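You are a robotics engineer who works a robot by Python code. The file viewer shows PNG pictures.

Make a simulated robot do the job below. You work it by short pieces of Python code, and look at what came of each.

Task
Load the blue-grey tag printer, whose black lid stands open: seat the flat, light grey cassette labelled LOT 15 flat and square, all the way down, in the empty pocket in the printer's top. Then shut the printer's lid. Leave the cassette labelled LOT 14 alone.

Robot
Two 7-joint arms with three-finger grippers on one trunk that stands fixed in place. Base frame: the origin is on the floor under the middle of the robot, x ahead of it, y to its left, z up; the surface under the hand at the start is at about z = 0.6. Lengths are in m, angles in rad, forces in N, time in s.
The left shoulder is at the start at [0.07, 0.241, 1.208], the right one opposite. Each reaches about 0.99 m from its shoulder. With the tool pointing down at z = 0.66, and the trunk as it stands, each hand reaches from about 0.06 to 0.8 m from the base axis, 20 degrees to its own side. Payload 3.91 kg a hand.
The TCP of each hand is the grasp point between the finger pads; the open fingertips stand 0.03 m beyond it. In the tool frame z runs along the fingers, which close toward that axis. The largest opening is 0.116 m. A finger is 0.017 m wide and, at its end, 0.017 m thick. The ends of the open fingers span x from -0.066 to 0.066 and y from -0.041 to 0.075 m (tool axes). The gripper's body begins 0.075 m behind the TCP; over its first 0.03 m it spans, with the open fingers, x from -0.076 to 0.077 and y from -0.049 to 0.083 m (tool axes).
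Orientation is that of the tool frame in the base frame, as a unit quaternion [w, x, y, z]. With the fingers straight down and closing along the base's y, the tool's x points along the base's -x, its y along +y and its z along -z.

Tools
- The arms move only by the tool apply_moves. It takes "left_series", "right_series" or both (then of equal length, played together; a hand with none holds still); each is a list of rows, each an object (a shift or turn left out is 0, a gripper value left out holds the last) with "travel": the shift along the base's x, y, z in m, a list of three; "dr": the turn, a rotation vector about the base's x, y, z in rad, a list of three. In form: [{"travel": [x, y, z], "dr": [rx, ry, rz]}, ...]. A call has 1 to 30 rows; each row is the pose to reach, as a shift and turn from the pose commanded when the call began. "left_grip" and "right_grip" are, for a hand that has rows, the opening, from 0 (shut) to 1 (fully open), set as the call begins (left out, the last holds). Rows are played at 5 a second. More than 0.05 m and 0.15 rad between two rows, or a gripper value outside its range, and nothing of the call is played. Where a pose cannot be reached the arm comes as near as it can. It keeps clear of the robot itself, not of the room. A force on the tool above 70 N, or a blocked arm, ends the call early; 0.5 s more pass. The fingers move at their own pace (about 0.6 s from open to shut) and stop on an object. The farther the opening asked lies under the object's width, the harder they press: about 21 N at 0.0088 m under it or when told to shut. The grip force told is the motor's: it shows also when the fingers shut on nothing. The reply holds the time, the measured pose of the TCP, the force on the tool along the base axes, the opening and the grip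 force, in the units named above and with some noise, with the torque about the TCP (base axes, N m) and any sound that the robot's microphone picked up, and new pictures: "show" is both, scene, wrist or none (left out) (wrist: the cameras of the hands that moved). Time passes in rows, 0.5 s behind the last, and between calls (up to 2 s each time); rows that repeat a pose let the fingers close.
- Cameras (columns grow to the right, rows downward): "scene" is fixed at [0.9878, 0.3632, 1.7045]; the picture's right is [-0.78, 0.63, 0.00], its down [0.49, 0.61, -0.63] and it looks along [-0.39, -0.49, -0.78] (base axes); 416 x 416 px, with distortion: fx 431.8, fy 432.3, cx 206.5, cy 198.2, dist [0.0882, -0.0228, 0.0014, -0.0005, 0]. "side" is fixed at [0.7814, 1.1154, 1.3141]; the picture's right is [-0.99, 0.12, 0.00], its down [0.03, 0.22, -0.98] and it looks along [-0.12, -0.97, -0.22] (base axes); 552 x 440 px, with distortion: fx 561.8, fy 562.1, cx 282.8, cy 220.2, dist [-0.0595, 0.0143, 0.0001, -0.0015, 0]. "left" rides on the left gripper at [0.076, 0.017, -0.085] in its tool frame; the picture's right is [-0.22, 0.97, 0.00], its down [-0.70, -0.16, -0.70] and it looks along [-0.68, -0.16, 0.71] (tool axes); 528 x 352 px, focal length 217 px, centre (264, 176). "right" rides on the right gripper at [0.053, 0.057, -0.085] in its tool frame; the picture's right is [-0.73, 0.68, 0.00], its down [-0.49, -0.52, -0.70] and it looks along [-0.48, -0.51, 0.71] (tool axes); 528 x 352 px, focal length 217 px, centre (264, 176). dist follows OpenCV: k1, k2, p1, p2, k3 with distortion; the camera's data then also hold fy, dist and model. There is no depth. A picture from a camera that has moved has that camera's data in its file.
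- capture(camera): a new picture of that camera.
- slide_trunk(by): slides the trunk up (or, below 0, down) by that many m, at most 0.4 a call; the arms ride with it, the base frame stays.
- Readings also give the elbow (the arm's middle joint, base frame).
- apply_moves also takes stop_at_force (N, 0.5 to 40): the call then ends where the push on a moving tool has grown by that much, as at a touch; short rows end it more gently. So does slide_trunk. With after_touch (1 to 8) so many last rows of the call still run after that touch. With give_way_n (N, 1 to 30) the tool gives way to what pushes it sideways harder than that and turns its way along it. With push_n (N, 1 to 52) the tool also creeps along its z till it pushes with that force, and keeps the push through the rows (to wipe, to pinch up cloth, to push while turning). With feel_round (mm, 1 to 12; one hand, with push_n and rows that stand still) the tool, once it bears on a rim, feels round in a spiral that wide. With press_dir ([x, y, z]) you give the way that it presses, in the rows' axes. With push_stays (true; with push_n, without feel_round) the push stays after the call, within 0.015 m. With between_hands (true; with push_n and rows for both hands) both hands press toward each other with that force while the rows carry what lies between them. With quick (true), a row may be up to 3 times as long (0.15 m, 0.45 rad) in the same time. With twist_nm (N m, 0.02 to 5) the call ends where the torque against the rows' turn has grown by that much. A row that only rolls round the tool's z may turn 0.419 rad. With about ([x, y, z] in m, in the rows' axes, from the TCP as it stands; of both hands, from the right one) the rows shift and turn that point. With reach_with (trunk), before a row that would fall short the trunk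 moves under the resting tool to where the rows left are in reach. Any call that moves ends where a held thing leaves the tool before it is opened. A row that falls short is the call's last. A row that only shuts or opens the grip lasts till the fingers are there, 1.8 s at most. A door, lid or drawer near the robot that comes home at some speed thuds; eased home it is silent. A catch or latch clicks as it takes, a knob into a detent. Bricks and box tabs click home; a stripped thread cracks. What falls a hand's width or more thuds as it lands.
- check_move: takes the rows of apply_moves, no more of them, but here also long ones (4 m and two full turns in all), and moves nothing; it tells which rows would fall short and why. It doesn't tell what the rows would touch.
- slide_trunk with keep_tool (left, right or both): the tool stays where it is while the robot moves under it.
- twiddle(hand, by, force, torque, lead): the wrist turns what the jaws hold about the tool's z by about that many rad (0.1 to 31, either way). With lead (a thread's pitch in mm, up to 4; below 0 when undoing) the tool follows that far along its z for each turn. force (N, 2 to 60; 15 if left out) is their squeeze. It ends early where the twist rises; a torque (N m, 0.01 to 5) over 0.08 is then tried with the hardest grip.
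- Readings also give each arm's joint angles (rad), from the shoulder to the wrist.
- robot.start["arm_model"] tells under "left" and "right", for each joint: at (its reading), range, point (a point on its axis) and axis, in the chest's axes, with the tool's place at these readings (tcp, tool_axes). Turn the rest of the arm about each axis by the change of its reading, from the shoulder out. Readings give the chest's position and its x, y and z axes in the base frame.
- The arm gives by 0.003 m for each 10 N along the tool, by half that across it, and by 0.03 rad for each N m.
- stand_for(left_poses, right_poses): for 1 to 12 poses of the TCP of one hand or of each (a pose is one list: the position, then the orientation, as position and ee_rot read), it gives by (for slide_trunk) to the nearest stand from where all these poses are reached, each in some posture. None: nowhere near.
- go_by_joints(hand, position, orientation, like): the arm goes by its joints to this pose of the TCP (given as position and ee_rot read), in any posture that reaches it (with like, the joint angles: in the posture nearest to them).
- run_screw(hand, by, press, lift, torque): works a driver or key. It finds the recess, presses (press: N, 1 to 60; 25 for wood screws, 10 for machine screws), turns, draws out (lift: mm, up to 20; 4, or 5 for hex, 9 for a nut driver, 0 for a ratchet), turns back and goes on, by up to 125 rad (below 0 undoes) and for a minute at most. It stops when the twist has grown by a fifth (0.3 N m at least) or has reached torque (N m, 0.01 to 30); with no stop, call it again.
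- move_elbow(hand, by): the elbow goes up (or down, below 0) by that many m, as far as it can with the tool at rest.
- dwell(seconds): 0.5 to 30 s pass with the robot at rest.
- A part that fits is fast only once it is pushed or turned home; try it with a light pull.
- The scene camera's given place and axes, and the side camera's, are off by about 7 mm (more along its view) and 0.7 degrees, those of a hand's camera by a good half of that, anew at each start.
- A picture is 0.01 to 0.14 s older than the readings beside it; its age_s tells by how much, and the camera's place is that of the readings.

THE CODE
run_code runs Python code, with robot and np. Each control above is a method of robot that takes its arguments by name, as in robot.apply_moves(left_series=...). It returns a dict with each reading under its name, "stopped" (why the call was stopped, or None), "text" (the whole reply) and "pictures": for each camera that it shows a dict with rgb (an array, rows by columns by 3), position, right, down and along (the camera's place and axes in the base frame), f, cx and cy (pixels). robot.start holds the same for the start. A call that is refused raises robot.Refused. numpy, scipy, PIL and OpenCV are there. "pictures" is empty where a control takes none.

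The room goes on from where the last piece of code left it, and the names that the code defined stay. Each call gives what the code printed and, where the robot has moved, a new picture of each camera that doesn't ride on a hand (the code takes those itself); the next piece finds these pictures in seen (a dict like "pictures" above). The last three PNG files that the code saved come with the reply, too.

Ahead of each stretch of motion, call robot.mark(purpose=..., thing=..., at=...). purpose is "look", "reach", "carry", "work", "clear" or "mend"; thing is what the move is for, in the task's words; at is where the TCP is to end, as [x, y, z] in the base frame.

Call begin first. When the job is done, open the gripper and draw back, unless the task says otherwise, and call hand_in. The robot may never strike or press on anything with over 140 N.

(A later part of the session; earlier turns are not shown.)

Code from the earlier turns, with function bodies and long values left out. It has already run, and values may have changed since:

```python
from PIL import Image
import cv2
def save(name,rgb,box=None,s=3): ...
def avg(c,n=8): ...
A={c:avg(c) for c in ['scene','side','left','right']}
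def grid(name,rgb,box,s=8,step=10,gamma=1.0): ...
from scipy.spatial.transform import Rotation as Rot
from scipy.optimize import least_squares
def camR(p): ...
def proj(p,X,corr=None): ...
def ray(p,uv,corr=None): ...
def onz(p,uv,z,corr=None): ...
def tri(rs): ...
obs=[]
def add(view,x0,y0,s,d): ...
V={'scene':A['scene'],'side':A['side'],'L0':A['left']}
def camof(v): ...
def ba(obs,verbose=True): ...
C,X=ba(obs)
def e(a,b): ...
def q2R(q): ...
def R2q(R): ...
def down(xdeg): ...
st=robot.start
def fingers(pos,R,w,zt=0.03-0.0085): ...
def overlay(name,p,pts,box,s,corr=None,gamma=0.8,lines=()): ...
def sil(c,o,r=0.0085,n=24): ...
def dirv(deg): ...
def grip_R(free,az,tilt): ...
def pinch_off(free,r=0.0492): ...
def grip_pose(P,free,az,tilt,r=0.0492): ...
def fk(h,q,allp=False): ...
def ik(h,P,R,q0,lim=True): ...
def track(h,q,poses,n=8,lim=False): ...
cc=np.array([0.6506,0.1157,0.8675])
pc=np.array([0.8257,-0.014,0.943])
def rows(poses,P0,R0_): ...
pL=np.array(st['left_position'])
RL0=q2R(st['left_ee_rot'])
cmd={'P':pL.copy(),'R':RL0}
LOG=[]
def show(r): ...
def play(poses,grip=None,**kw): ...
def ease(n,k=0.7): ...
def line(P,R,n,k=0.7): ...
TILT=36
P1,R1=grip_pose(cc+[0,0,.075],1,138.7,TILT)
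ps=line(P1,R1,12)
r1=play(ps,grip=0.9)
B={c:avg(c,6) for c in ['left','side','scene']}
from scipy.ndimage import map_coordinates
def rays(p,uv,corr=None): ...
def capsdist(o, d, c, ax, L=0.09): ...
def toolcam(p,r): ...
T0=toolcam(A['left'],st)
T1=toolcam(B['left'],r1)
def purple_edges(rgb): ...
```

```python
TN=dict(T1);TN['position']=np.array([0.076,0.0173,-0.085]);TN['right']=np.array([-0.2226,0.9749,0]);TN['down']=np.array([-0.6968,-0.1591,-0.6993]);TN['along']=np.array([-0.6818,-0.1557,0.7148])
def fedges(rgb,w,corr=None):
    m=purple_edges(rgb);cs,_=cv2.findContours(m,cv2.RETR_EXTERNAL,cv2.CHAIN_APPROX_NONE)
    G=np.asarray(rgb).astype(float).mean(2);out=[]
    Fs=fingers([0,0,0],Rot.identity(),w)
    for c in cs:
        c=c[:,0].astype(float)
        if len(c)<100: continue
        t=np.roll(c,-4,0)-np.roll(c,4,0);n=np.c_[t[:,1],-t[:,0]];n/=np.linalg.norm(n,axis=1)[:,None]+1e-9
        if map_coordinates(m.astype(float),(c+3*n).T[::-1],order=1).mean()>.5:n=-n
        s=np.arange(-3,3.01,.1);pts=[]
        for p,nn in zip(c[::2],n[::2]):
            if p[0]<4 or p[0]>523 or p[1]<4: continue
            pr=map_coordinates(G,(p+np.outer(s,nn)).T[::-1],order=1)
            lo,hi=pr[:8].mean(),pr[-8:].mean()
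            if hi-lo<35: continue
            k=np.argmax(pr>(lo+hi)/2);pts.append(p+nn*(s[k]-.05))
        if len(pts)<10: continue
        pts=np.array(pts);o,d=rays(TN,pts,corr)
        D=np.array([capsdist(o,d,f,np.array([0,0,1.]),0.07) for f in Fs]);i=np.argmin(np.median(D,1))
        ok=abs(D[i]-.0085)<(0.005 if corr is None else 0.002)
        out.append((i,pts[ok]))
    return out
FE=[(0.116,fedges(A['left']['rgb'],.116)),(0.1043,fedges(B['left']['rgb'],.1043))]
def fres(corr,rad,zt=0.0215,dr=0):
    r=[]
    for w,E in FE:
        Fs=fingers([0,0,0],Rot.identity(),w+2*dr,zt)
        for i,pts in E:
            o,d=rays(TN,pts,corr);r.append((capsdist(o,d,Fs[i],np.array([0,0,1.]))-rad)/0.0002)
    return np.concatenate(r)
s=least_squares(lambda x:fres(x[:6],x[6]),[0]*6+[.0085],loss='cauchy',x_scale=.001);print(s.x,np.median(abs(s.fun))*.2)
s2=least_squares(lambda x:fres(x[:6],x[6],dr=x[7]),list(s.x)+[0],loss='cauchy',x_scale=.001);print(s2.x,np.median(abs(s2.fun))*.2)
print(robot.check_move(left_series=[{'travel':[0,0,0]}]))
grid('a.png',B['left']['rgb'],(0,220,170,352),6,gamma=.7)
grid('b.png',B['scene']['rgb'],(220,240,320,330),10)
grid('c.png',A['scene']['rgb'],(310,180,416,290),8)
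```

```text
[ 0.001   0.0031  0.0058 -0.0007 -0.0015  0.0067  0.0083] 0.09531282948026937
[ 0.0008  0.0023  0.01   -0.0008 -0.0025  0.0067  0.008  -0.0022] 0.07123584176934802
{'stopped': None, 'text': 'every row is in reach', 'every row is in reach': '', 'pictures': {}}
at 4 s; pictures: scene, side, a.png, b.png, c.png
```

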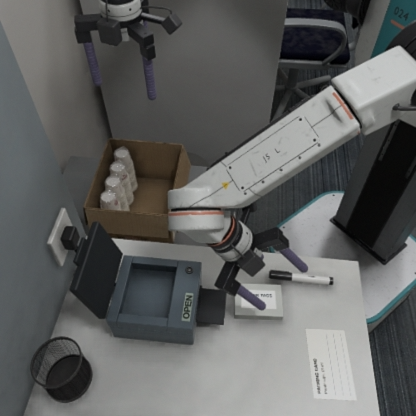

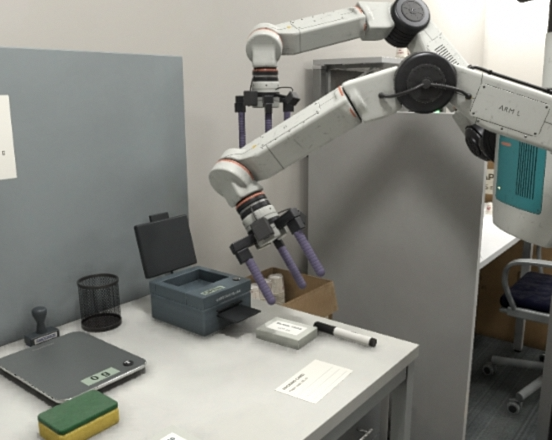

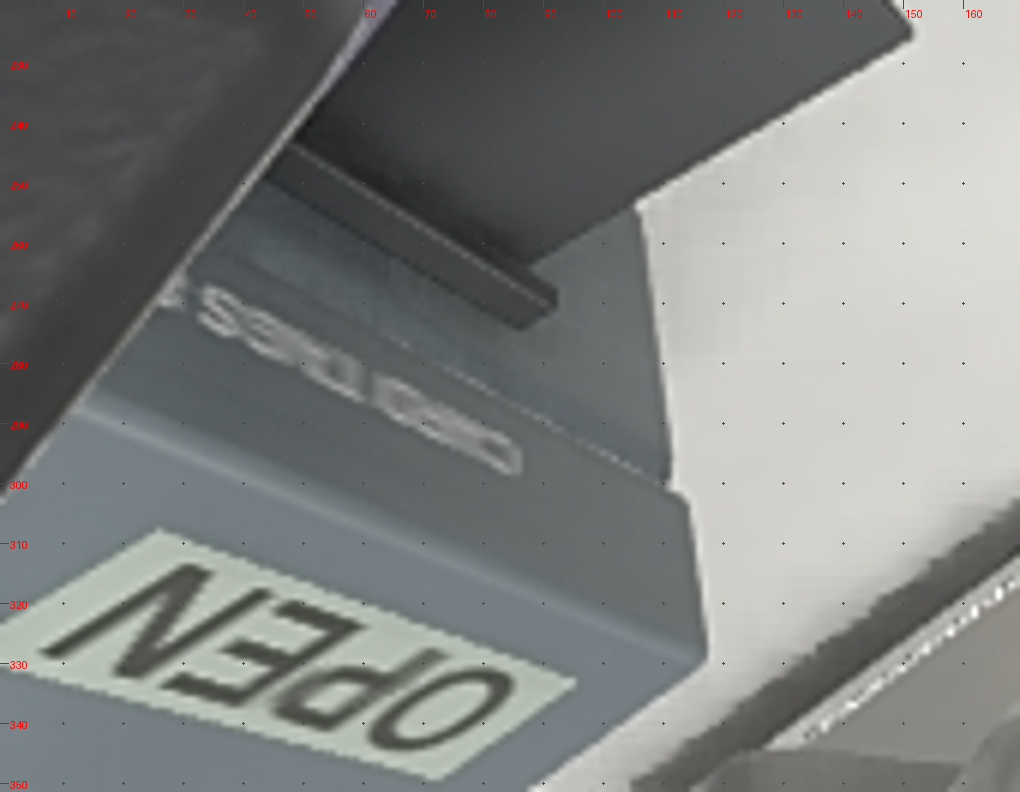

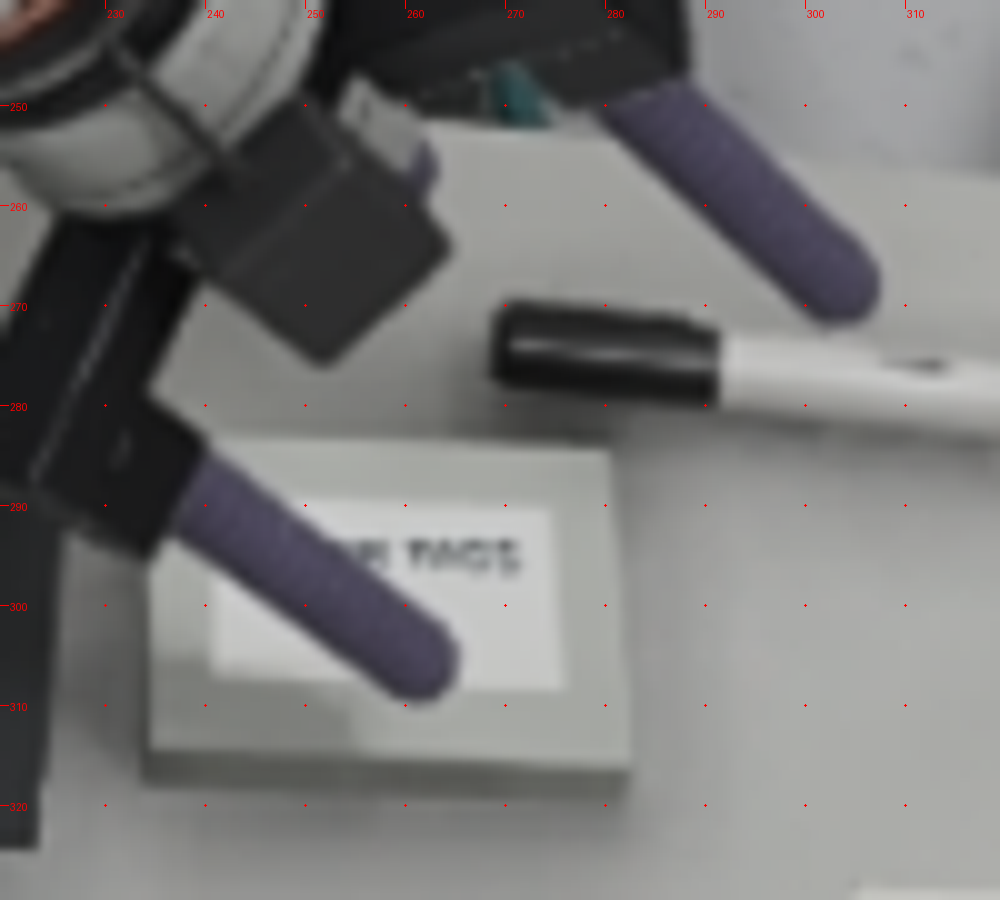

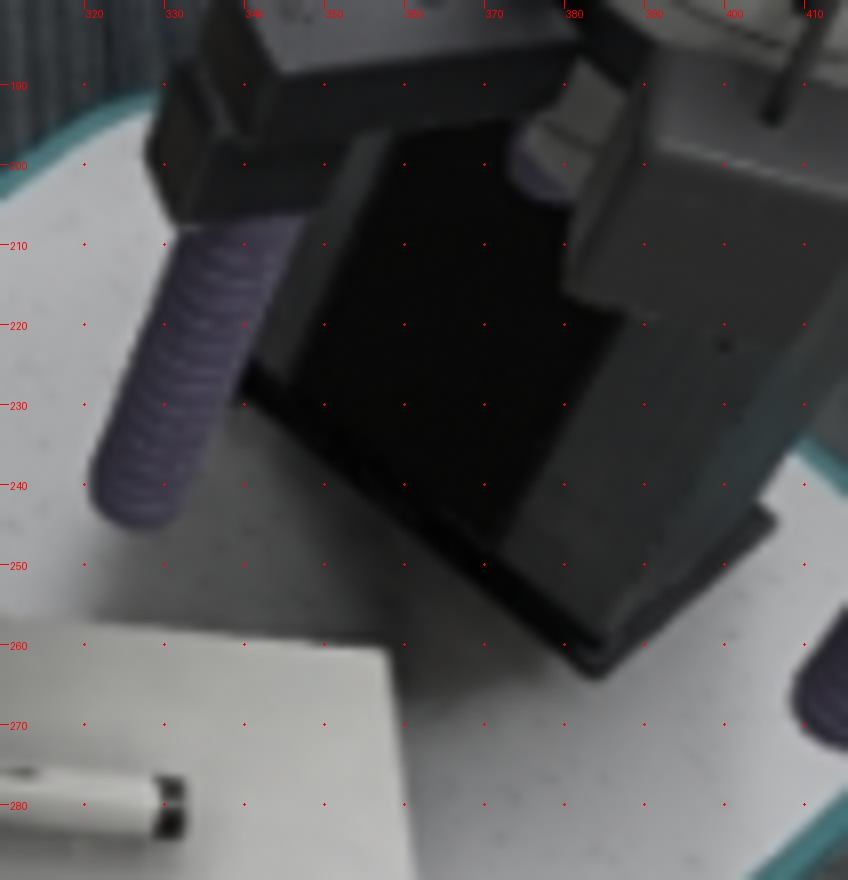

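```python
add('L1',115,40,6,dict(cB=(606,74),cC=(760,520),cD=(224,830),lbB=(568,226),lbC=(669,484),lbD=(254,718),k1=(922,438),k2=(1200,274),k3=(1230,716),k4=(1023,867)))
add('L1',0,220,6,dict(trL=(914,35),oFR=(159,526),oFL=(579,682),oBL=(439,782),tFL=(708,668)))
add('side',235,240,10,dict(cA=(414,767)))
HV={'L0':(A['left'],0.116),'L1':(B['left'],0.1043)}
tips=[]
def addtip(cam,view,x0,y0,s,d):
    for i,(X_,Y_) in d.items(): tips.append((cam,view,i-1,np.array([X_/s+x0-.5,Y_/s+y0-.5])))
addtip('side','L0',280,140,10,{3:(175,305),1:(656,387),2:(852,293)})
addtip('side','L1',235,240,10,{3:(365,606),2:(673,450),1:(855,322)})
addtip('scene','L1',220,240,10,{3:(417,660),1:(836,282)})
addtip('scene','L0',310,180,8,{3:(140,480)})
def tool_from_cam(p):
    R=Rot.from_matrix(camR(p).T@camR(TN));return np.array(p['position'])-R.apply(TN['position']),R
def ba2(verbose=True):
    global X
    hv=list(HV);TP={v:tool_from_cam(HV[v][0]) for v in hv}
    for v in hv: V[v]=HV[v][0]
    names=sorted({k for _,k,_ in obs}); names=[k for k in names if sum(1 for o in obs if o[1]==k)>1]
    X0=np.array([X[k] if k in X else tri([ray(V[v],uv) for v,kk,uv in obs if kk==k]) for k in names])
    G={v:([names.index(k) for vv,k,_ in obs if vv==v and k in names],np.array([uv for vv,k,uv in obs if vv==v and k in names])) for v in V}
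    cams=['scene','side','left'];sig={'scene':[.005,.005,.008]+[.008]*3,'side':[.005,.005,.008]+[.008]*3,'left':[.003,.003,.004]+[.005]*3}
    n0=21+6*len(hv)
    def un(x):
        C={c:x[6*i:6*i+6] for i,c in enumerate(cams)};E=x[21:n0].reshape(-1,6)
        T={v:(TP[v][0]+E[i,:3],Rot.from_rotvec(E[i,3:])*TP[v][1]) for i,v in enumerate(hv)}
        return C,x[18:21],E,T,x[n0:].reshape(-1,3)
    def res(x):
        C,g,E,T,Xs=un(x);r=[]
        for v,(ix,uv) in G.items():
            if not len(ix): continue
            if v in T: u=proj(TN,T[v][1].inv().apply(Xs[ix]-T[v][0]),C['left'])
            else: u=proj(V[v],Xs[ix],C[v])
            r.append(((u-uv)/.4).ravel())
        for c,v,i,uv in tips:
            r.append((proj(V[c],fingers(*T[v],HV[v][1]+2*g[2],g[1])[i],C[c])[0]-uv)/.3)
        r.append(fres(C['left'],g[0],g[1],g[2])*.25)
        r+= [C[c]/sig[c] for c in cams]+[(E/([.0015]*3+[.003]*3)).ravel(),(g-[.0085,.0215,0])/[.0005,.002,.0004]]
        return np.concatenate(r)
    x0=np.concatenate([np.zeros(18),[.0085,.0215,0],np.zeros(6*len(hv)),X0.ravel()])
    s=least_squares(res,x0,loss='soft_l1',f_scale=1.5,x_scale=.001)
    C,g,E,T,Xs=un(s.x);X=dict(zip(names,Xs))
    if verbose:
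        print(C,g,'\n',E,'cost',s.cost)
        for v in hv: print(v,T[v][0],fingers(*T[v],HV[v][1],g[1]))
    return C,g,T
C,g,T=ba2()
for k in X: print(k,X[k])
for a,b in [('cA','cB'),('cD','cC'),('cA','cD'),('cB','cC'),('lbD','lbC'),('lbB','lbC'),('pFR','pBR'),('pFL','pBL'),('pFR','pFL'),('pBR','pBL')]: e(a,b)
```

```text
{'scene': array([-0.0009,  0.003 ,  0.0104, -0.0005, -0.0008, -0.0023]), 'side': array([-0.0021,  0.0001, -0.0019,  0.0014,  0.0021, -0.0048]), 'left': array([ 0.0013,  0.0036,  0.0061, -0.001 ,  0.0004,  0.0072])} [ 0.0082  0.0207 -0.0004] 
 [[-0.0005  0.0005 -0.0005 -0.0004 -0.0007  0.0017]
 [ 0.0002 -0.0005  0.0009  0.0014  0.001  -0.0007]] cost 209.3861640024562
L0 [0.5908 0.2379 1.2101] [[0.5907 0.3044 1.1894]
 [0.5333 0.2046 1.1893]
 [0.6485 0.2048 1.1894]]
L1 [0.6449 0.1192 0.9775] [[0.5992 0.1598 0.9968]
 [0.619  0.0719 0.9428]
 [0.6889 0.1503 0.9428]]
bBL [ 0.9238 -0.0093  0.8579]
bFL [0.8135 0.1013 0.8582]
btn [0.7467 0.005  0.9389]
cA [0.6696 0.0603 0.8735]
cB [0.5971 0.1223 0.8726]
cC [0.6423 0.1741 0.8717]
cCb [0.6416 0.1743 0.8539]
cD [0.7145 0.111  0.8717]
fBR [ 0.8256 -0.0808  0.9138]
hL [ 0.9261 -0.0102  0.9431]
hR [ 0.83   -0.1054  0.944 ]
k1 [0.6173 0.2141 0.8531]
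k2 [0.5602 0.2642 0.8527]
k3 [0.6431 0.3595 0.8526]
k4 [0.7007 0.31   0.8521]
lL [ 0.9464 -0.0307  1.0486]
lR [ 0.8495 -0.1262  1.0493]
lbA [0.6695 0.0786 0.8733]
lbB [0.6165 0.1245 0.8739]
lbC [0.6426 0.1546 0.8736]
lbD [0.6954 0.1088 0.8737]
oBL [0.8198 0.0782 0.9369]
oBR [0.7805 0.0384 0.9362]
oFL [0.8087 0.0887 0.937 ]
oFR [0.7694 0.0499 0.9371]
pBL [ 0.8991 -0.0061  0.9364]
pBR [ 0.8248 -0.0808  0.9362]
pFL [0.8354 0.0581 0.9361]
pFR [ 0.7612 -0.0166  0.9365]
tBL [ 0.9252 -0.0088  0.9371]
tBR [ 0.8279 -0.1063  0.9366]
tFL [0.8136 0.103  0.9366]
tFR [0.7161 0.0048 0.9365]
tc [0.4119 0.1811 0.8515]
trL [0.7513 0.1184 0.8902]
trR [0.7007 0.0677 0.8899]
cA cB 0.0954 139.46
cD cC 0.0958 138.83
cA cD 0.0678 48.49
cB cC 0.0688 48.88
lbD lbC 0.0699 139.12
lbB lbC 0.0398 49.06
pFR pBR 0.0903 -45.23
pFL pBL 0.0905 -45.23
pFR pFL 0.1053 45.21
pBR pBL 0.1053 45.14
at 4 s; pictures: none, as the robot has not moved
```

```python
Pg=cmd['P']+np.array([0.0054,0.0026,-0.0777])+0.0012*dirv(139)
Rg=grip_R(1,139.2,TILT)
robot.mark(purpose='reach',thing='cassette labelled LOT 15',at=[float(v) for v in Pg])
r2=play(line(Pg,Rg,6,1.0))
D={c:avg(c,6) for c in ['left','side','scene']}
print(tool_from_cam(D['left'])[0])
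grid('a.png',D['left']['rgb'],(110,10,340,260),5)
grid('b.png',D['side']['rgb'],(235,260,345,365),10)
grid('c.png',D['scene']['rgb'],(215,240,315,330),10)
```

```text
t 5.3 stopped None
pos [0.6488 0.1257 0.8973] err [-0.0008  0.0018  0.0006] roterr [ 0.0041  0.006  -0.0027]
F [0.1, 0.6, -0.5] M [-0.04, -0.01, -0.02] w 0.1041 gf 0.0 q [1.85, -0.246, 0.152, 0.878, 0.288, -1.899, 1.868] chest [0.0052, -0.0005, 1.2086]
>> left joints allow a turn about the tool's z of: [5.76, -1.222]
[0.6514 0.1246 0.8978]
at 5 s; pictures: scene, side, a.png, b.png, c.png
```

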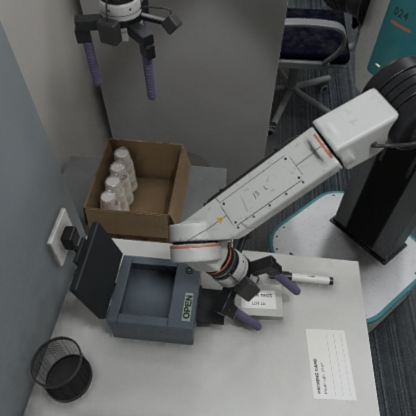

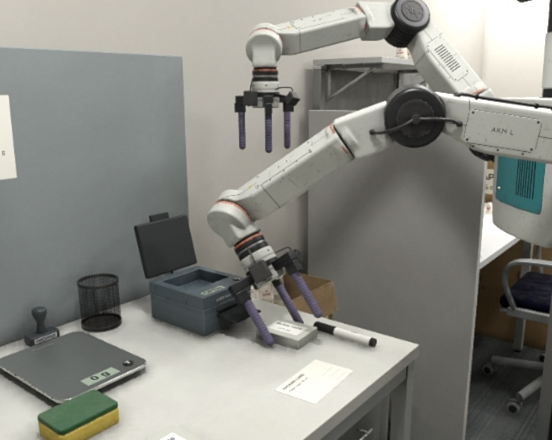

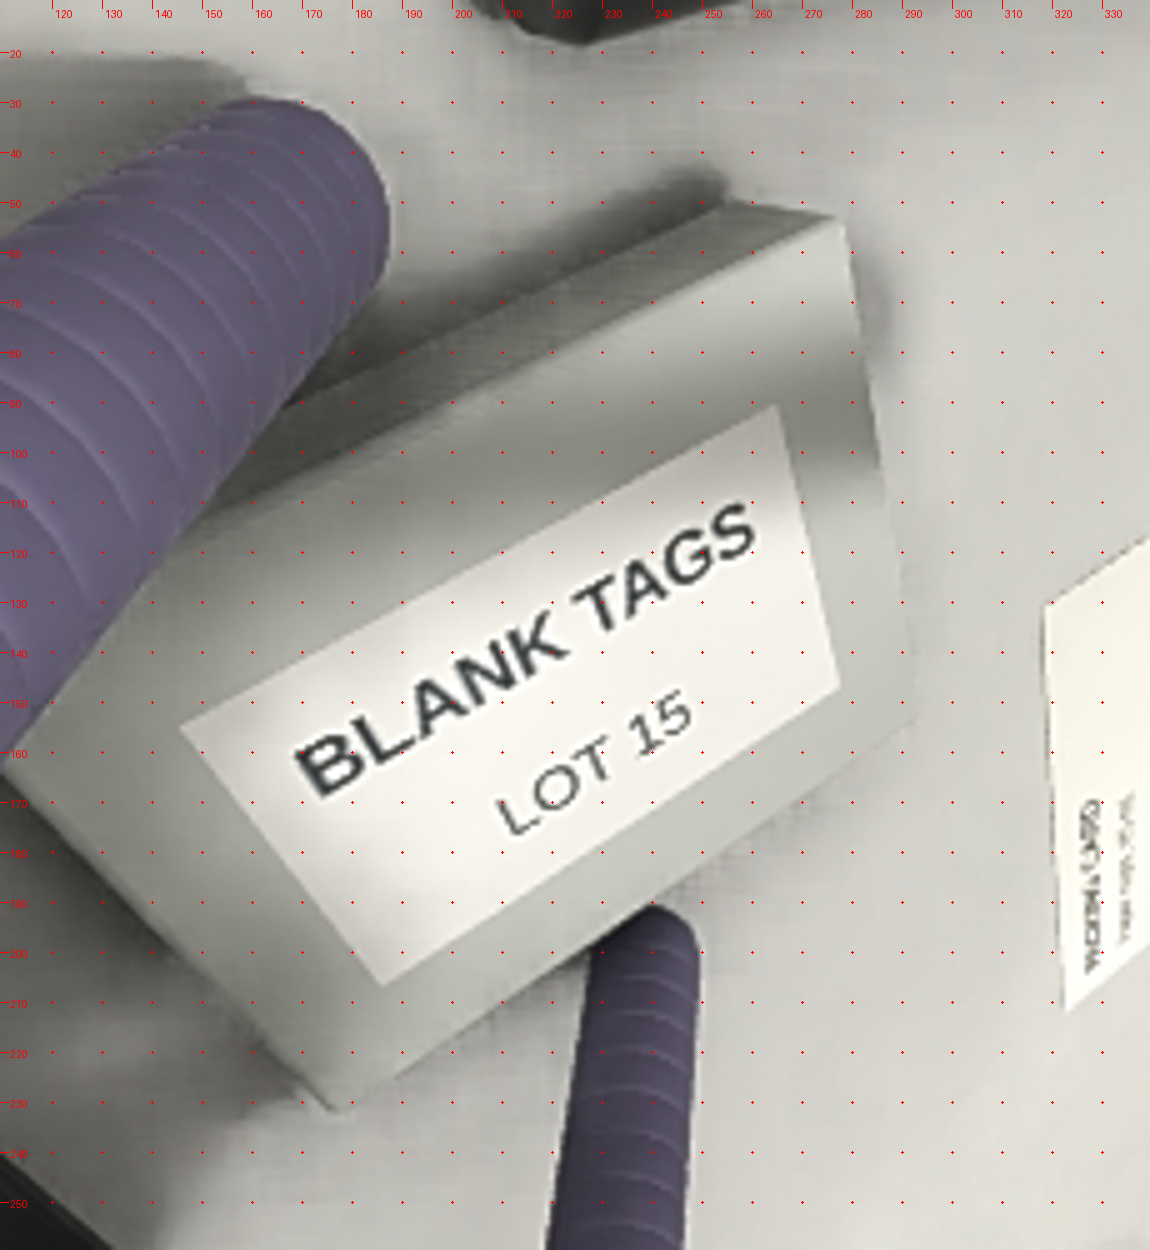

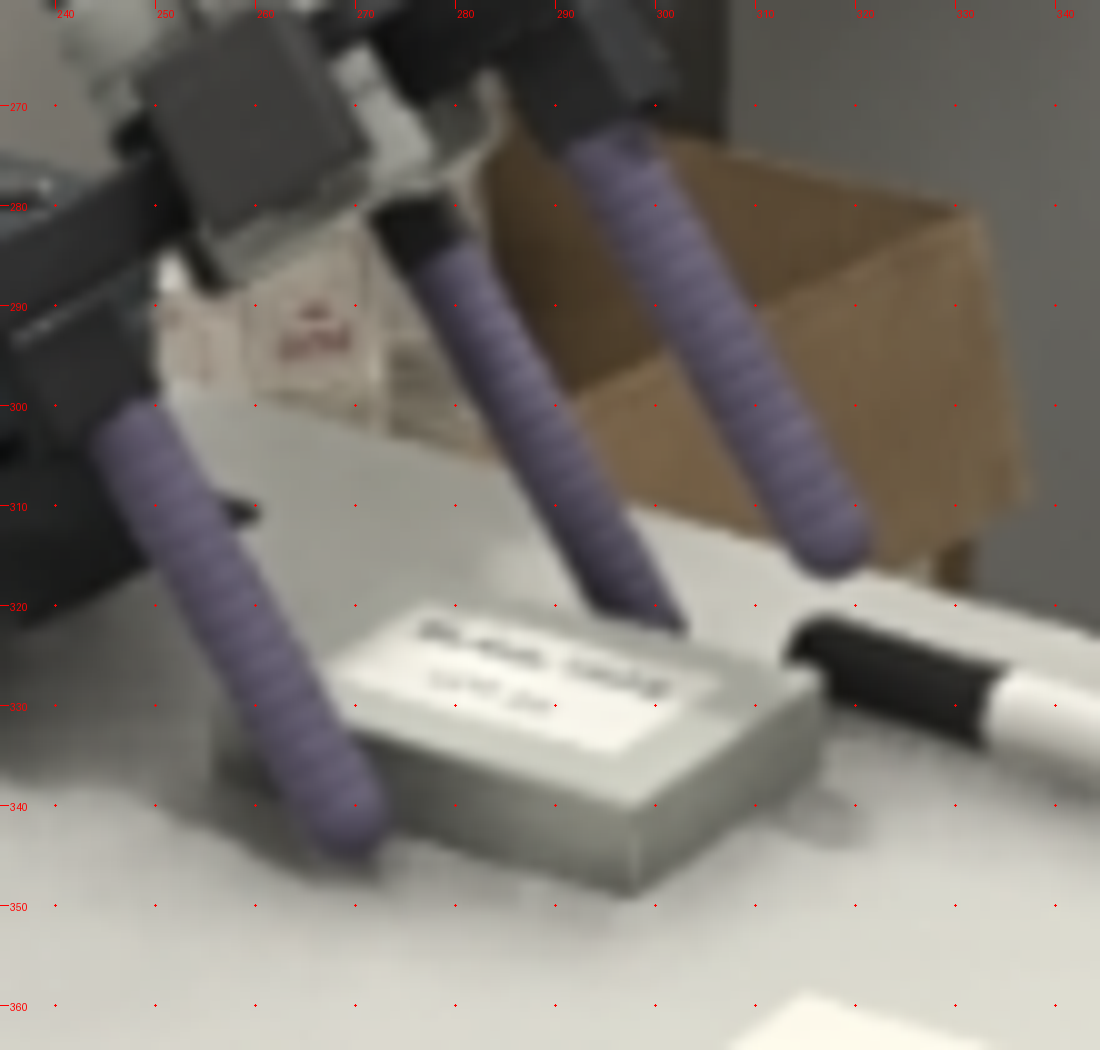

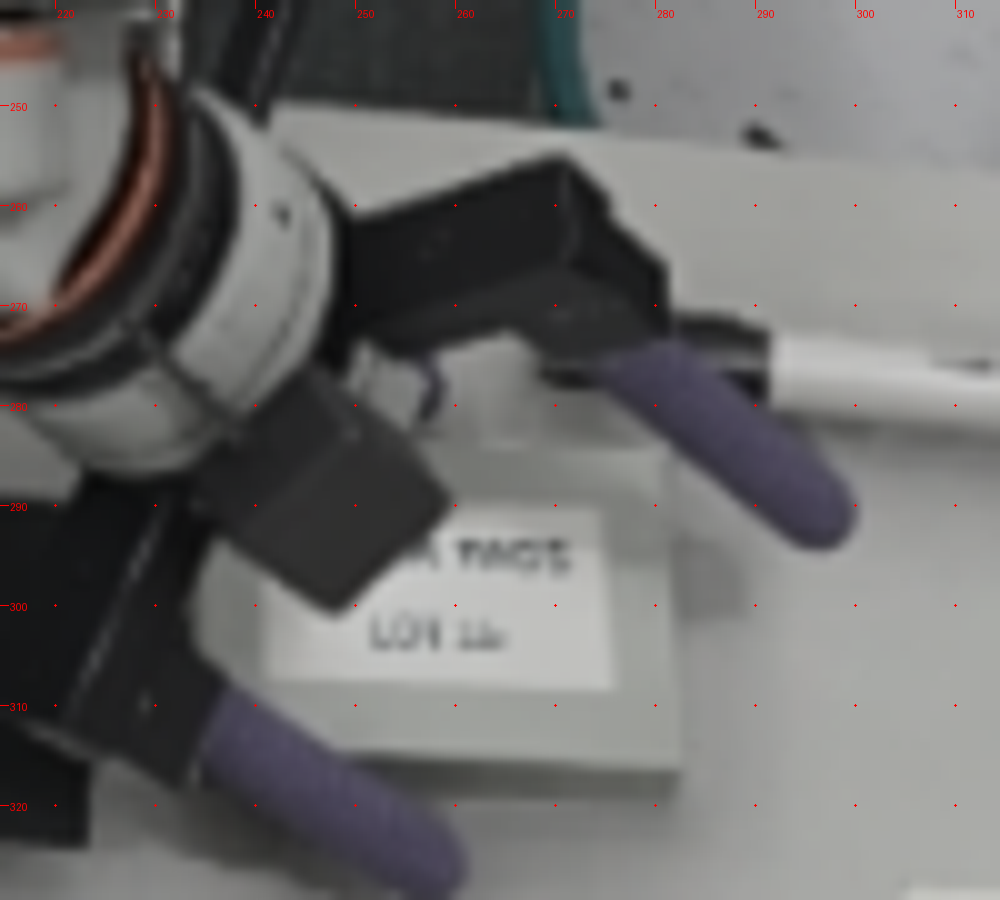

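```python
add('L2',110,10,5,dict(lbA=(179,727),lbB=(777,404),lbC=(841,686),lbD=(383,987),k1=(1043,605),k4=(1065,1014),cC=(919,719),cD=(334,1114)))
HV['L2']=(D['left'],0.1043)
addtip('side','L2',235,260,10,{3:(345,812),1:(830,536)})
addtip('scene','L2',215,240,10,{1:(817,511),3:(428,866)})
C,g,T=ba2()
ctr=np.mean([X['lb'+k] for k in 'ABCD'],0);print(ctr,[X[k] for k in ['lbA','lbB','lbC','lbD','k1','k4','cCb']])
for a,b in [('lbA','lbB'),('lbD','lbC'),('lbB','lbC'),('lbA','lbD'),('cD','cC'),('cB','cC')]: e(a,b)
Mc=np.array([dirv(139),dirv(49),[0,0,1]])
print('open',(fingers(*T['L2'],.1043,g[1])-ctr)@Mc.T)
print('closed',(fingers(*T['L2'],.081,g[1])-ctr)@Mc.T)
```

```text
{'scene': array([-0.001 ,  0.0034,  0.0102,  0.0001, -0.0007, -0.0019]), 'side': array([-0.0023,  0.    , -0.0027,  0.002 ,  0.0024, -0.0051]), 'left': array([ 0.0013,  0.0035,  0.006 , -0.0009,  0.    ,  0.0073])} [ 0.0082  0.0208 -0.0003] 
 [[-0.0001  0.0009 -0.0008  0.0001 -0.0012  0.0017]
 [ 0.0008  0.0001  0.0006  0.0019  0.0004 -0.0003]
 [-0.001  -0.0011  0.0005 -0.0002  0.0005 -0.0001]] cost 215.94075658108872
L0 [0.5912 0.2384 1.2098] [[0.5911 0.3049 1.1891]
 [0.5337 0.205  1.1889]
 [0.6488 0.2052 1.1891]]
L1 [0.6455 0.1198 0.9772] [[0.5998 0.1604 0.9964]
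 [0.6195 0.0726 0.9424]
 [0.6894 0.151  0.9425]]
L2 [0.6504 0.1235 0.8983] [[0.6043 0.1637 0.9177]
 [0.6248 0.0761 0.8635]
 [0.6939 0.1552 0.8635]]
[0.6565 0.1174 0.8733] [array([0.6699, 0.0796, 0.8732]), array([0.6171, 0.1251, 0.8734]), array([0.6431, 0.1552, 0.8732]), array([0.6959, 0.1096, 0.8733]), array([0.6177, 0.2147, 0.8526]), array([0.7014, 0.3107, 0.8519]), array([0.6422, 0.1749, 0.8534])]
lbA lbB 0.0697 139.24
lbD lbC 0.0698 139.18
lbB lbC 0.0397 49.24
lbA lbD 0.0397 49.09
cD cC 0.0959 138.82
cB cC 0.0689 48.85
open [[ 0.0698  0.0008  0.0444]
 [-0.0032 -0.052  -0.0098]
 [-0.0035  0.0531 -0.0098]]
closed [[ 0.0604  0.0007  0.0374]
 [ 0.0015 -0.0419 -0.0063]
 [ 0.0012  0.043  -0.0063]]
at 5 s; pictures: none, as the robot has not moved
```

```python
Pc=cmd['P']+[0,0,0.0008]
r3=play([(Pc,cmd['R'])]*2,grip=0.58)
E_={c:avg(c,4) for c in ['left']}
grid('a.png',E_['left']['rgb'],(110,10,400,260),4)
```

```text
t 11.2 stopped None
pos [0.6486 0.1252 0.8988] err [-0.001   0.0013  0.0013] roterr [0.0064 0.0009 0.0013]
F [0.5, -0.4, 0.4] M [0.01, -0.07, 0.05] w 0.0819 gf 21.2 q [1.855, -0.246, 0.15, 0.883, 0.29, -1.894, 1.871] chest [0.0052, -0.0005, 1.2086]
>> left joints allow a turn about the tool's z of: [5.76, -1.222]
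at 11 s; pictures: scene, side, a.png
```

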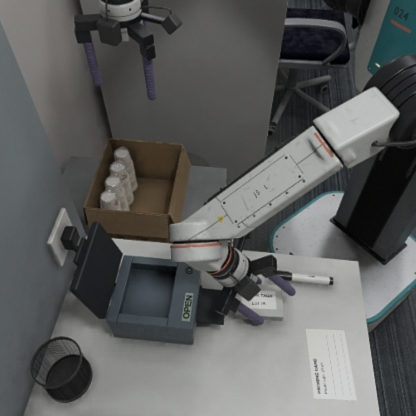

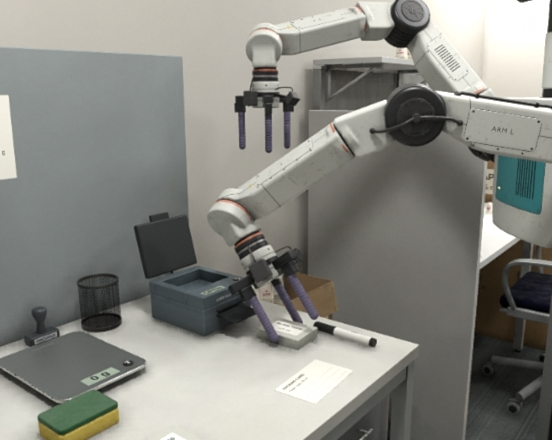

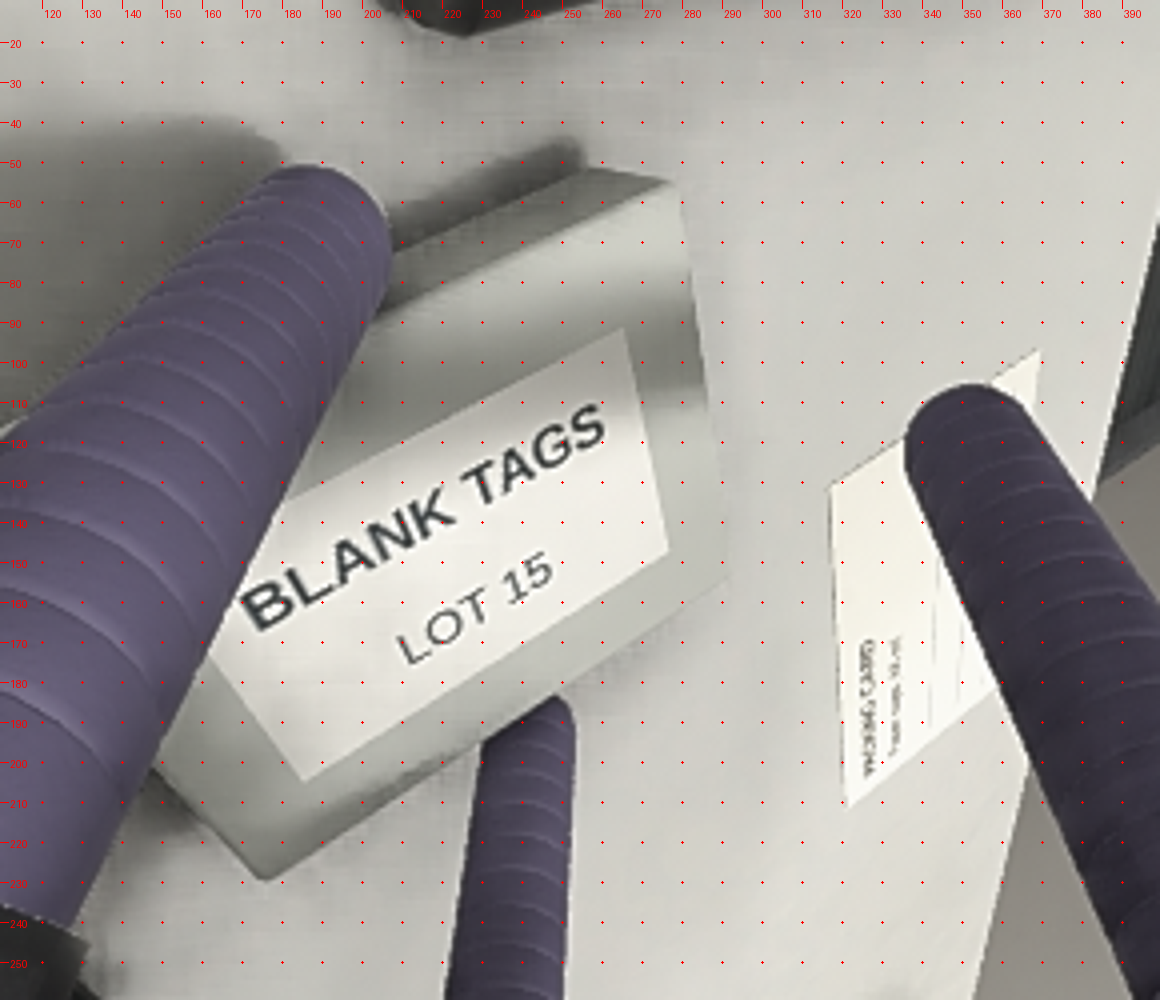

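```python
pk=np.mean([X[k] for k in ['pFR','pFL','pBR','pBL']],0);print(pk)
for a,b in [('pFR','pBR'),('pFL','pBL'),('pFR','pFL'),('pBR','pBL')]: e(a,b)
off=cmd['R'].inv().apply(ctr-cmd['P'])   # cassette top centre in the commanded tool frame
def sm(t): t=np.clip(t,0,1);return t*t*(3-2*t)
ps=[];N=24
for t in np.linspace(0,1,N+1)[1:]:
    h=sm((t-0.22)/0.76)
    c=ctr+(pk-ctr)*h;c[2]=ctr[2]+(1.005-ctr[2])*sm(t/0.42)-0.022*sm((t-0.72)/0.28)
    R=grip_R(1,139.2+(45-139.2)*h,TILT);ps.append((c-R.apply(off),R))
print(max(np.linalg.norm((a[1]*b[1].inv()).as_rotvec()) for a,b in zip(ps,ps[1:])))
ck=robot.check_move(left_series=rows(ps,cmd['P'],cmd['R']))['text'];print(ck)
if ck.startswith('every'):
    robot.mark(purpose='carry',thing='cassette labelled LOT 15',at=[float(v) for v in ps[-1][0]-[0,0,.034]])
    r4=play(ps)
    G_={c:avg(c,6) for c in ['left','side','scene']}
    grid('a.png',G_['left']['rgb'],(20,0,330,300),4,gamma=.8)
    grid('b.png',G_['side']['rgb'],(135,205,265,315),9,gamma=.8)
    grid('c.png',G_['scene']['rgb'],(85,225,205,340),9,gamma=.8)
```

```text
[ 0.8307 -0.0107  0.9359]
pFR pBR 0.0903 -45.21
pFL pBL 0.0905 -45.21
pFR pFL 0.1054 45.24
pBR pBL 0.1053 45.15
0.13505388524595227
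every row is in reach
t 19.4 stopped None
pos [ 0.8376 -0.0028  1.0089] err [-0.0001  0.0016  0.0017] roterr [ 0.0032 -0.0008 -0.0001]
F [-0.6, 0.2, 0.2] M [-0.04, 0.04, 0.03] w 0.0819 gf 20.8 q [1.847, -0.351, 0.459, 0.578, -0.618, -1.435, 0.407] chest [0.0058, -0.0011, 1.207]
>> left joints allow a turn about the tool's z of: [3.491, -1.571]
at 21 s; pictures: scene, side, a.png, b.png, c.png
```

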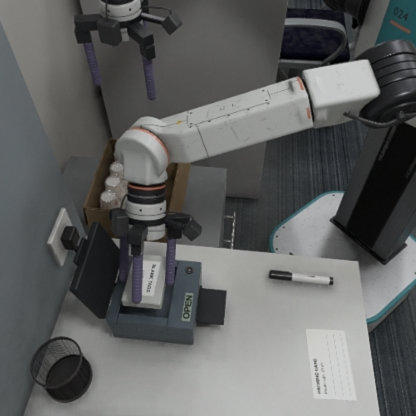

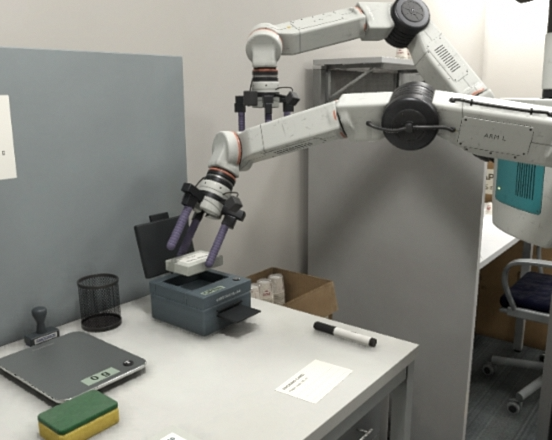

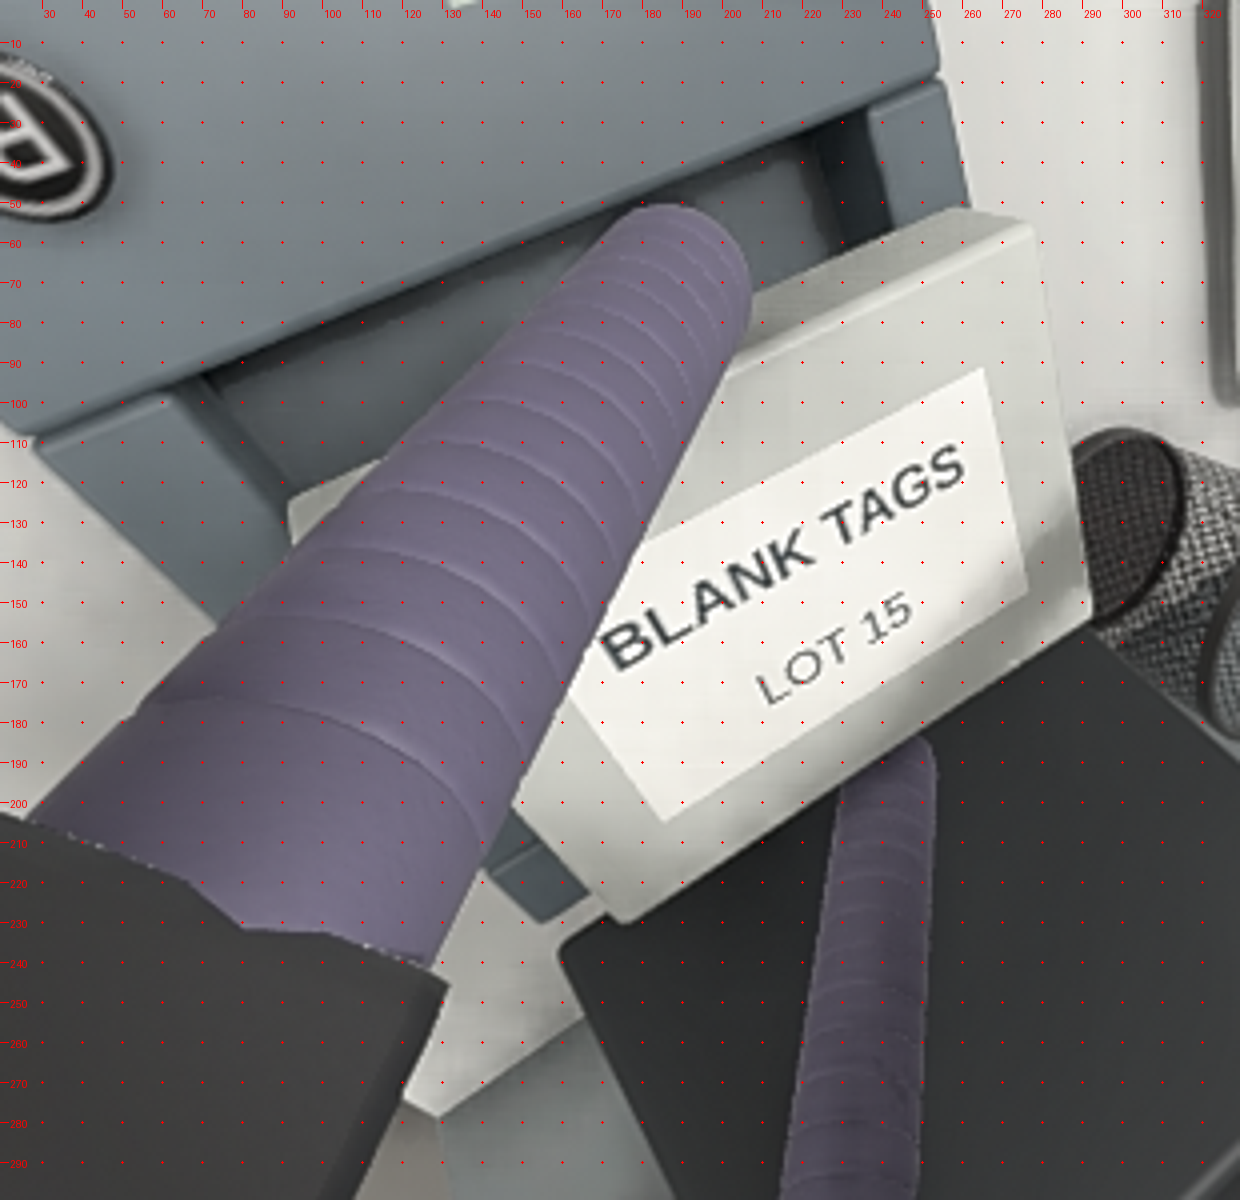

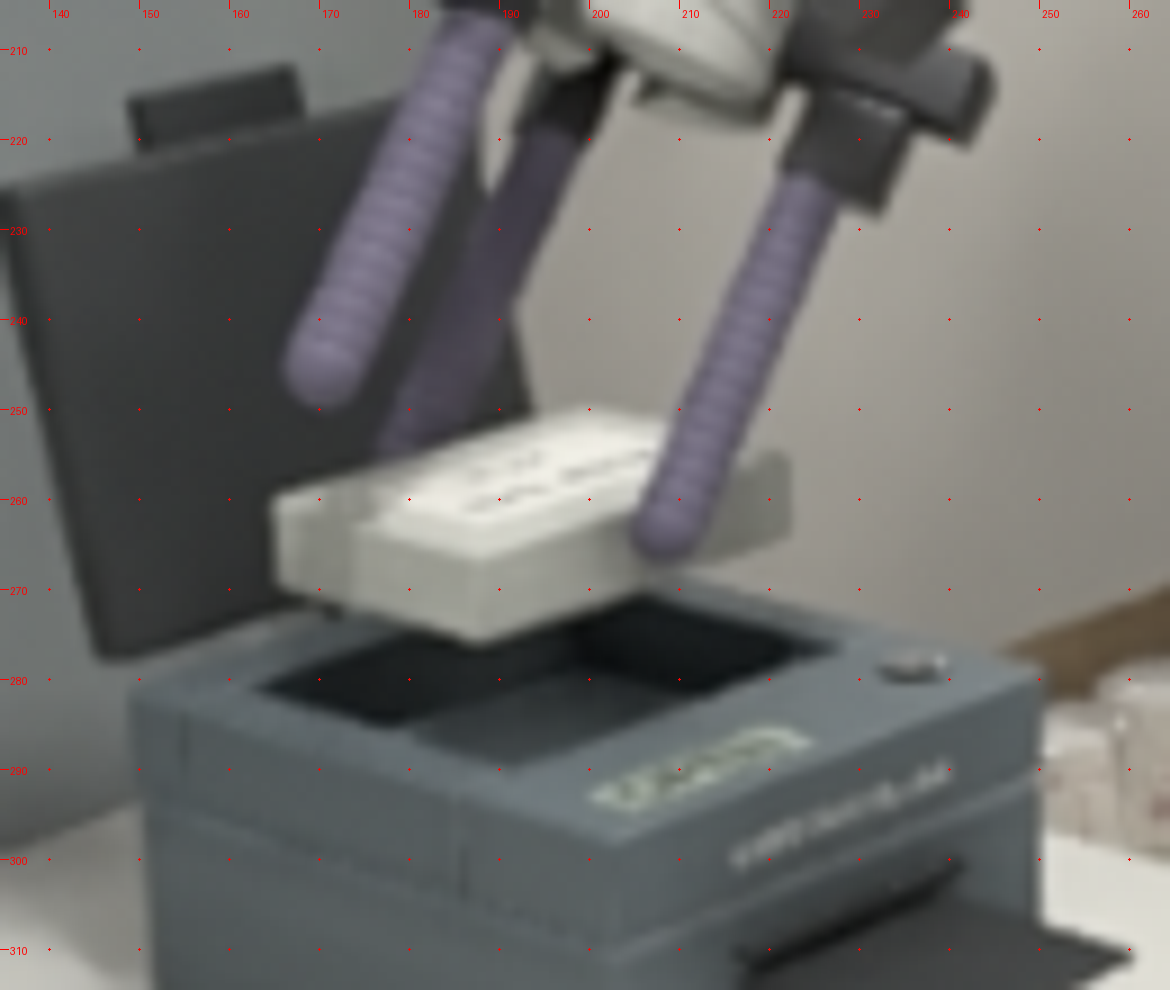

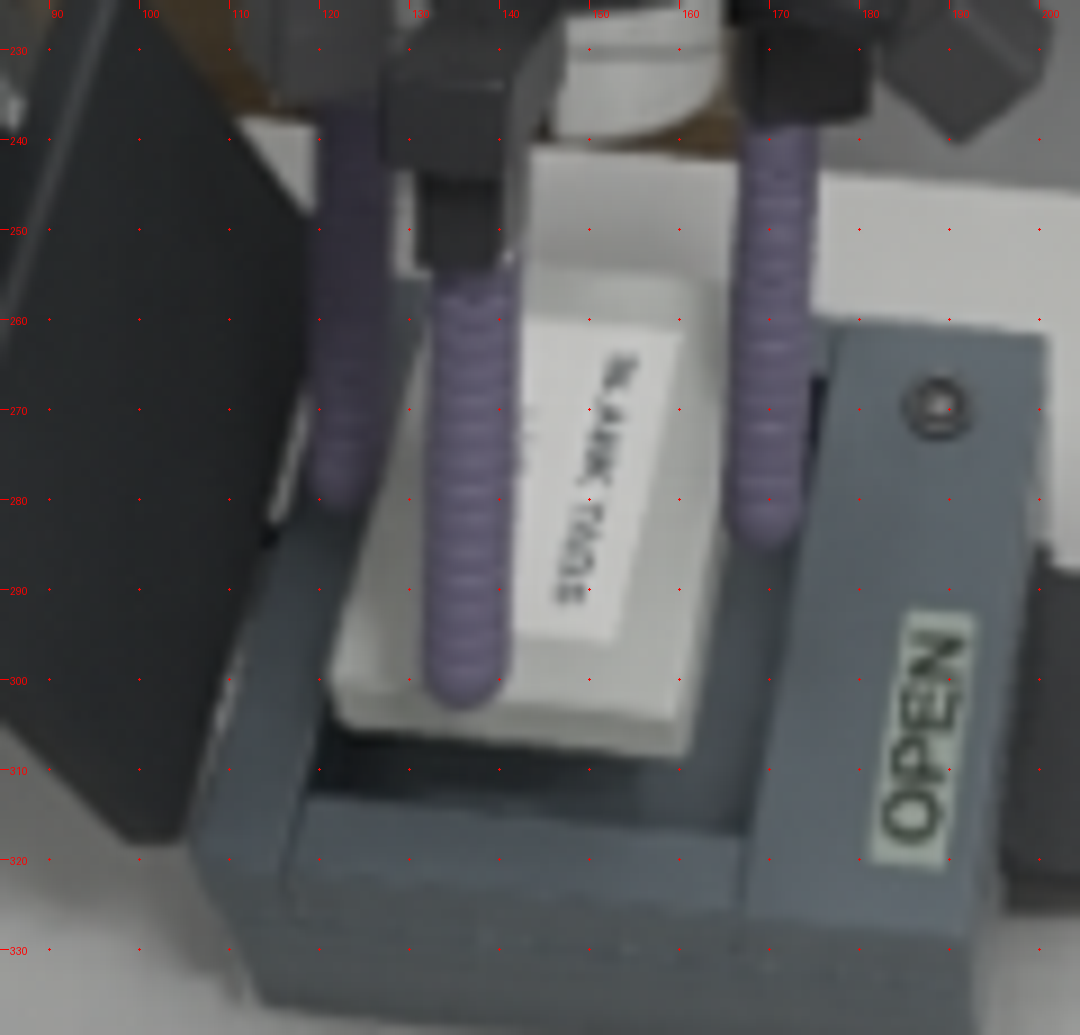

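```python
HV['L3']=(G_['left'],0.0819)
add('L3',20,0,4,dict(pFR=(166,386),pFL=(866,106),hR=(558,950),nB=(984,366),nC=(1029,591),nD=(666,823),mB=(1033,227),mC=(1094,615),mD=(625,926),mBb=(960,206)))
add('side',135,205,9,dict(mB=(480,555),mC=(272,500),mBb=(482,647),mD=(585,408)))
add('scene',85,225,9,dict(nB=(613,645),mB=(678,720),mC=(326,683),mBb=(688,757)))
addtip('side','L3',135,205,9,{1:(321,369),2:(666,526)})
addtip('scene','L3',85,225,9,{1:(464,668),2:(763,511),3:(341,472)})
C,g,T=ba2()
pk=np.mean([X[k] for k in ['pFR','pFL','pBR','pBL']],0);print(pk)
Mp=np.array([dirv(135),dirv(45),[0,0,1]])
for k in ['pFR','pFL','pBR','pBL','mB','mC','mD','mBb','nB']: print(k,Mp@(X[k]-pk))
print((fingers(*T['L3'],.0819,g[1])-pk)@Mp.T)
def hview(v):
    P,R=T[v];q=dict(TN);q['position']=P+R.apply(TN['position'])
    for k in ['right','down','along']: q[k]=R.apply(TN[k])
    return q
for v,k,uv in obs:
    if v=='L3' and k[0]=='n': print(k,Mp@(onz(hview('L3'),uv,X['nB'][2],C['left'])-pk))
```

```text
{'scene': array([-0.0016,  0.0031,  0.0107,  0.0004, -0.0018, -0.003 ]), 'side': array([-0.003 ,  0.0003, -0.0027,  0.0022,  0.0013, -0.0056]), 'left': array([ 0.0013,  0.0032,  0.0062, -0.0009, -0.    ,  0.0075])} [ 0.0082  0.0214 -0.0002] 
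 [[-0.0005  0.0007 -0.0008  0.0004 -0.0016  0.0008]
 [ 0.0007 -0.0003  0.0004  0.002   0.0003 -0.0011]
 [-0.0011 -0.0015  0.0001 -0.0002  0.0006 -0.0007]
 [ 0.0004  0.0009  0.0007 -0.      0.001   0.002 ]] cost 228.78045461462423
L0 [0.5908 0.2382 1.2098] [[0.5908 0.3047 1.1885]
 [0.5333 0.2049 1.1883]
 [0.6485 0.205  1.1885]]
L1 [0.6453 0.1194 0.9769] [[0.5994 0.1603 0.9957]
 [0.6192 0.0724 0.9417]
 [0.6891 0.1508 0.9418]]
L2 [0.6503 0.1231 0.8979] [[0.604  0.1635 0.9169]
 [0.6244 0.0759 0.8627]
 [0.6936 0.1549 0.8627]]
L3 [ 0.8375 -0.0047  1.0094] [[ 0.8747  0.0324  1.0212]
 [ 0.8019  0.0205  0.9777]
 [ 0.8624 -0.0402  0.9774]]
[ 0.8304 -0.0111  0.9356]
pFR [ 0.0452 -0.0526 -0.0001]
pFL [0.0454 0.0534 0.0007]
pBR [-0.0454 -0.053  -0.0005]
pBL [-0.0452  0.0523 -0.0002]
mB [0.0328 0.0497 0.046 ]
mC [-0.0355  0.0494  0.0454]
mD [-0.0342 -0.0473  0.0459]
mBb [0.0337 0.0504 0.0273]
nB [0.0191 0.0368 0.047 ]
[[-0.0006  0.0621  0.0856]
 [ 0.0425  0.0022  0.0421]
 [-0.0432  0.0021  0.0418]]
nB [0.0191 0.0368 0.047 ]
nC [-0.0202  0.0358  0.047 ]
nD [-0.0202 -0.0333  0.047 ]
at 21 s; pictures: none, as the robot has not moved
```

```python
Pd=cmd['P']+Mp.T@np.array([0.0004,-0.0013,-0.0332])
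robot.mark(purpose='carry',thing='cassette labelled LOT 15',at=[float(v) for v in Pd])
r5=play(line(Pd,cmd['R'],7,0.6),stop_at_force=4)
H_={c:avg(c,4) for c in ['left','side','scene']}
grid('a.png',H_['left']['rgb'],(20,0,330,300),4,gamma=.8)
grid('b.png',H_['side']['rgb'],(135,205,265,315),8,gamma=.8)
grid('c.png',H_['scene']['rgb'],(85,225,205,340),8,gamma=.8)
```

```text
t 22.6 stopped None
pos [ 0.8349 -0.005   0.9752] err [-0.0016  0.      0.0012] roterr [ 0.0032 -0.0008 -0.0001]
F [0.1, -0.5, -0.5] M [0.02, -0.02, 0.02] w 0.0819 gf 20.8 q [1.794, -0.363, 0.429, 0.56, -0.634, -1.398, 0.415] chest [0.006, -0.0012, 1.207]
>> left joints allow a turn about the tool's z of: [3.491, -2.618]
at 24 s; pictures: scene, side, a.png, b.png, c.png
```

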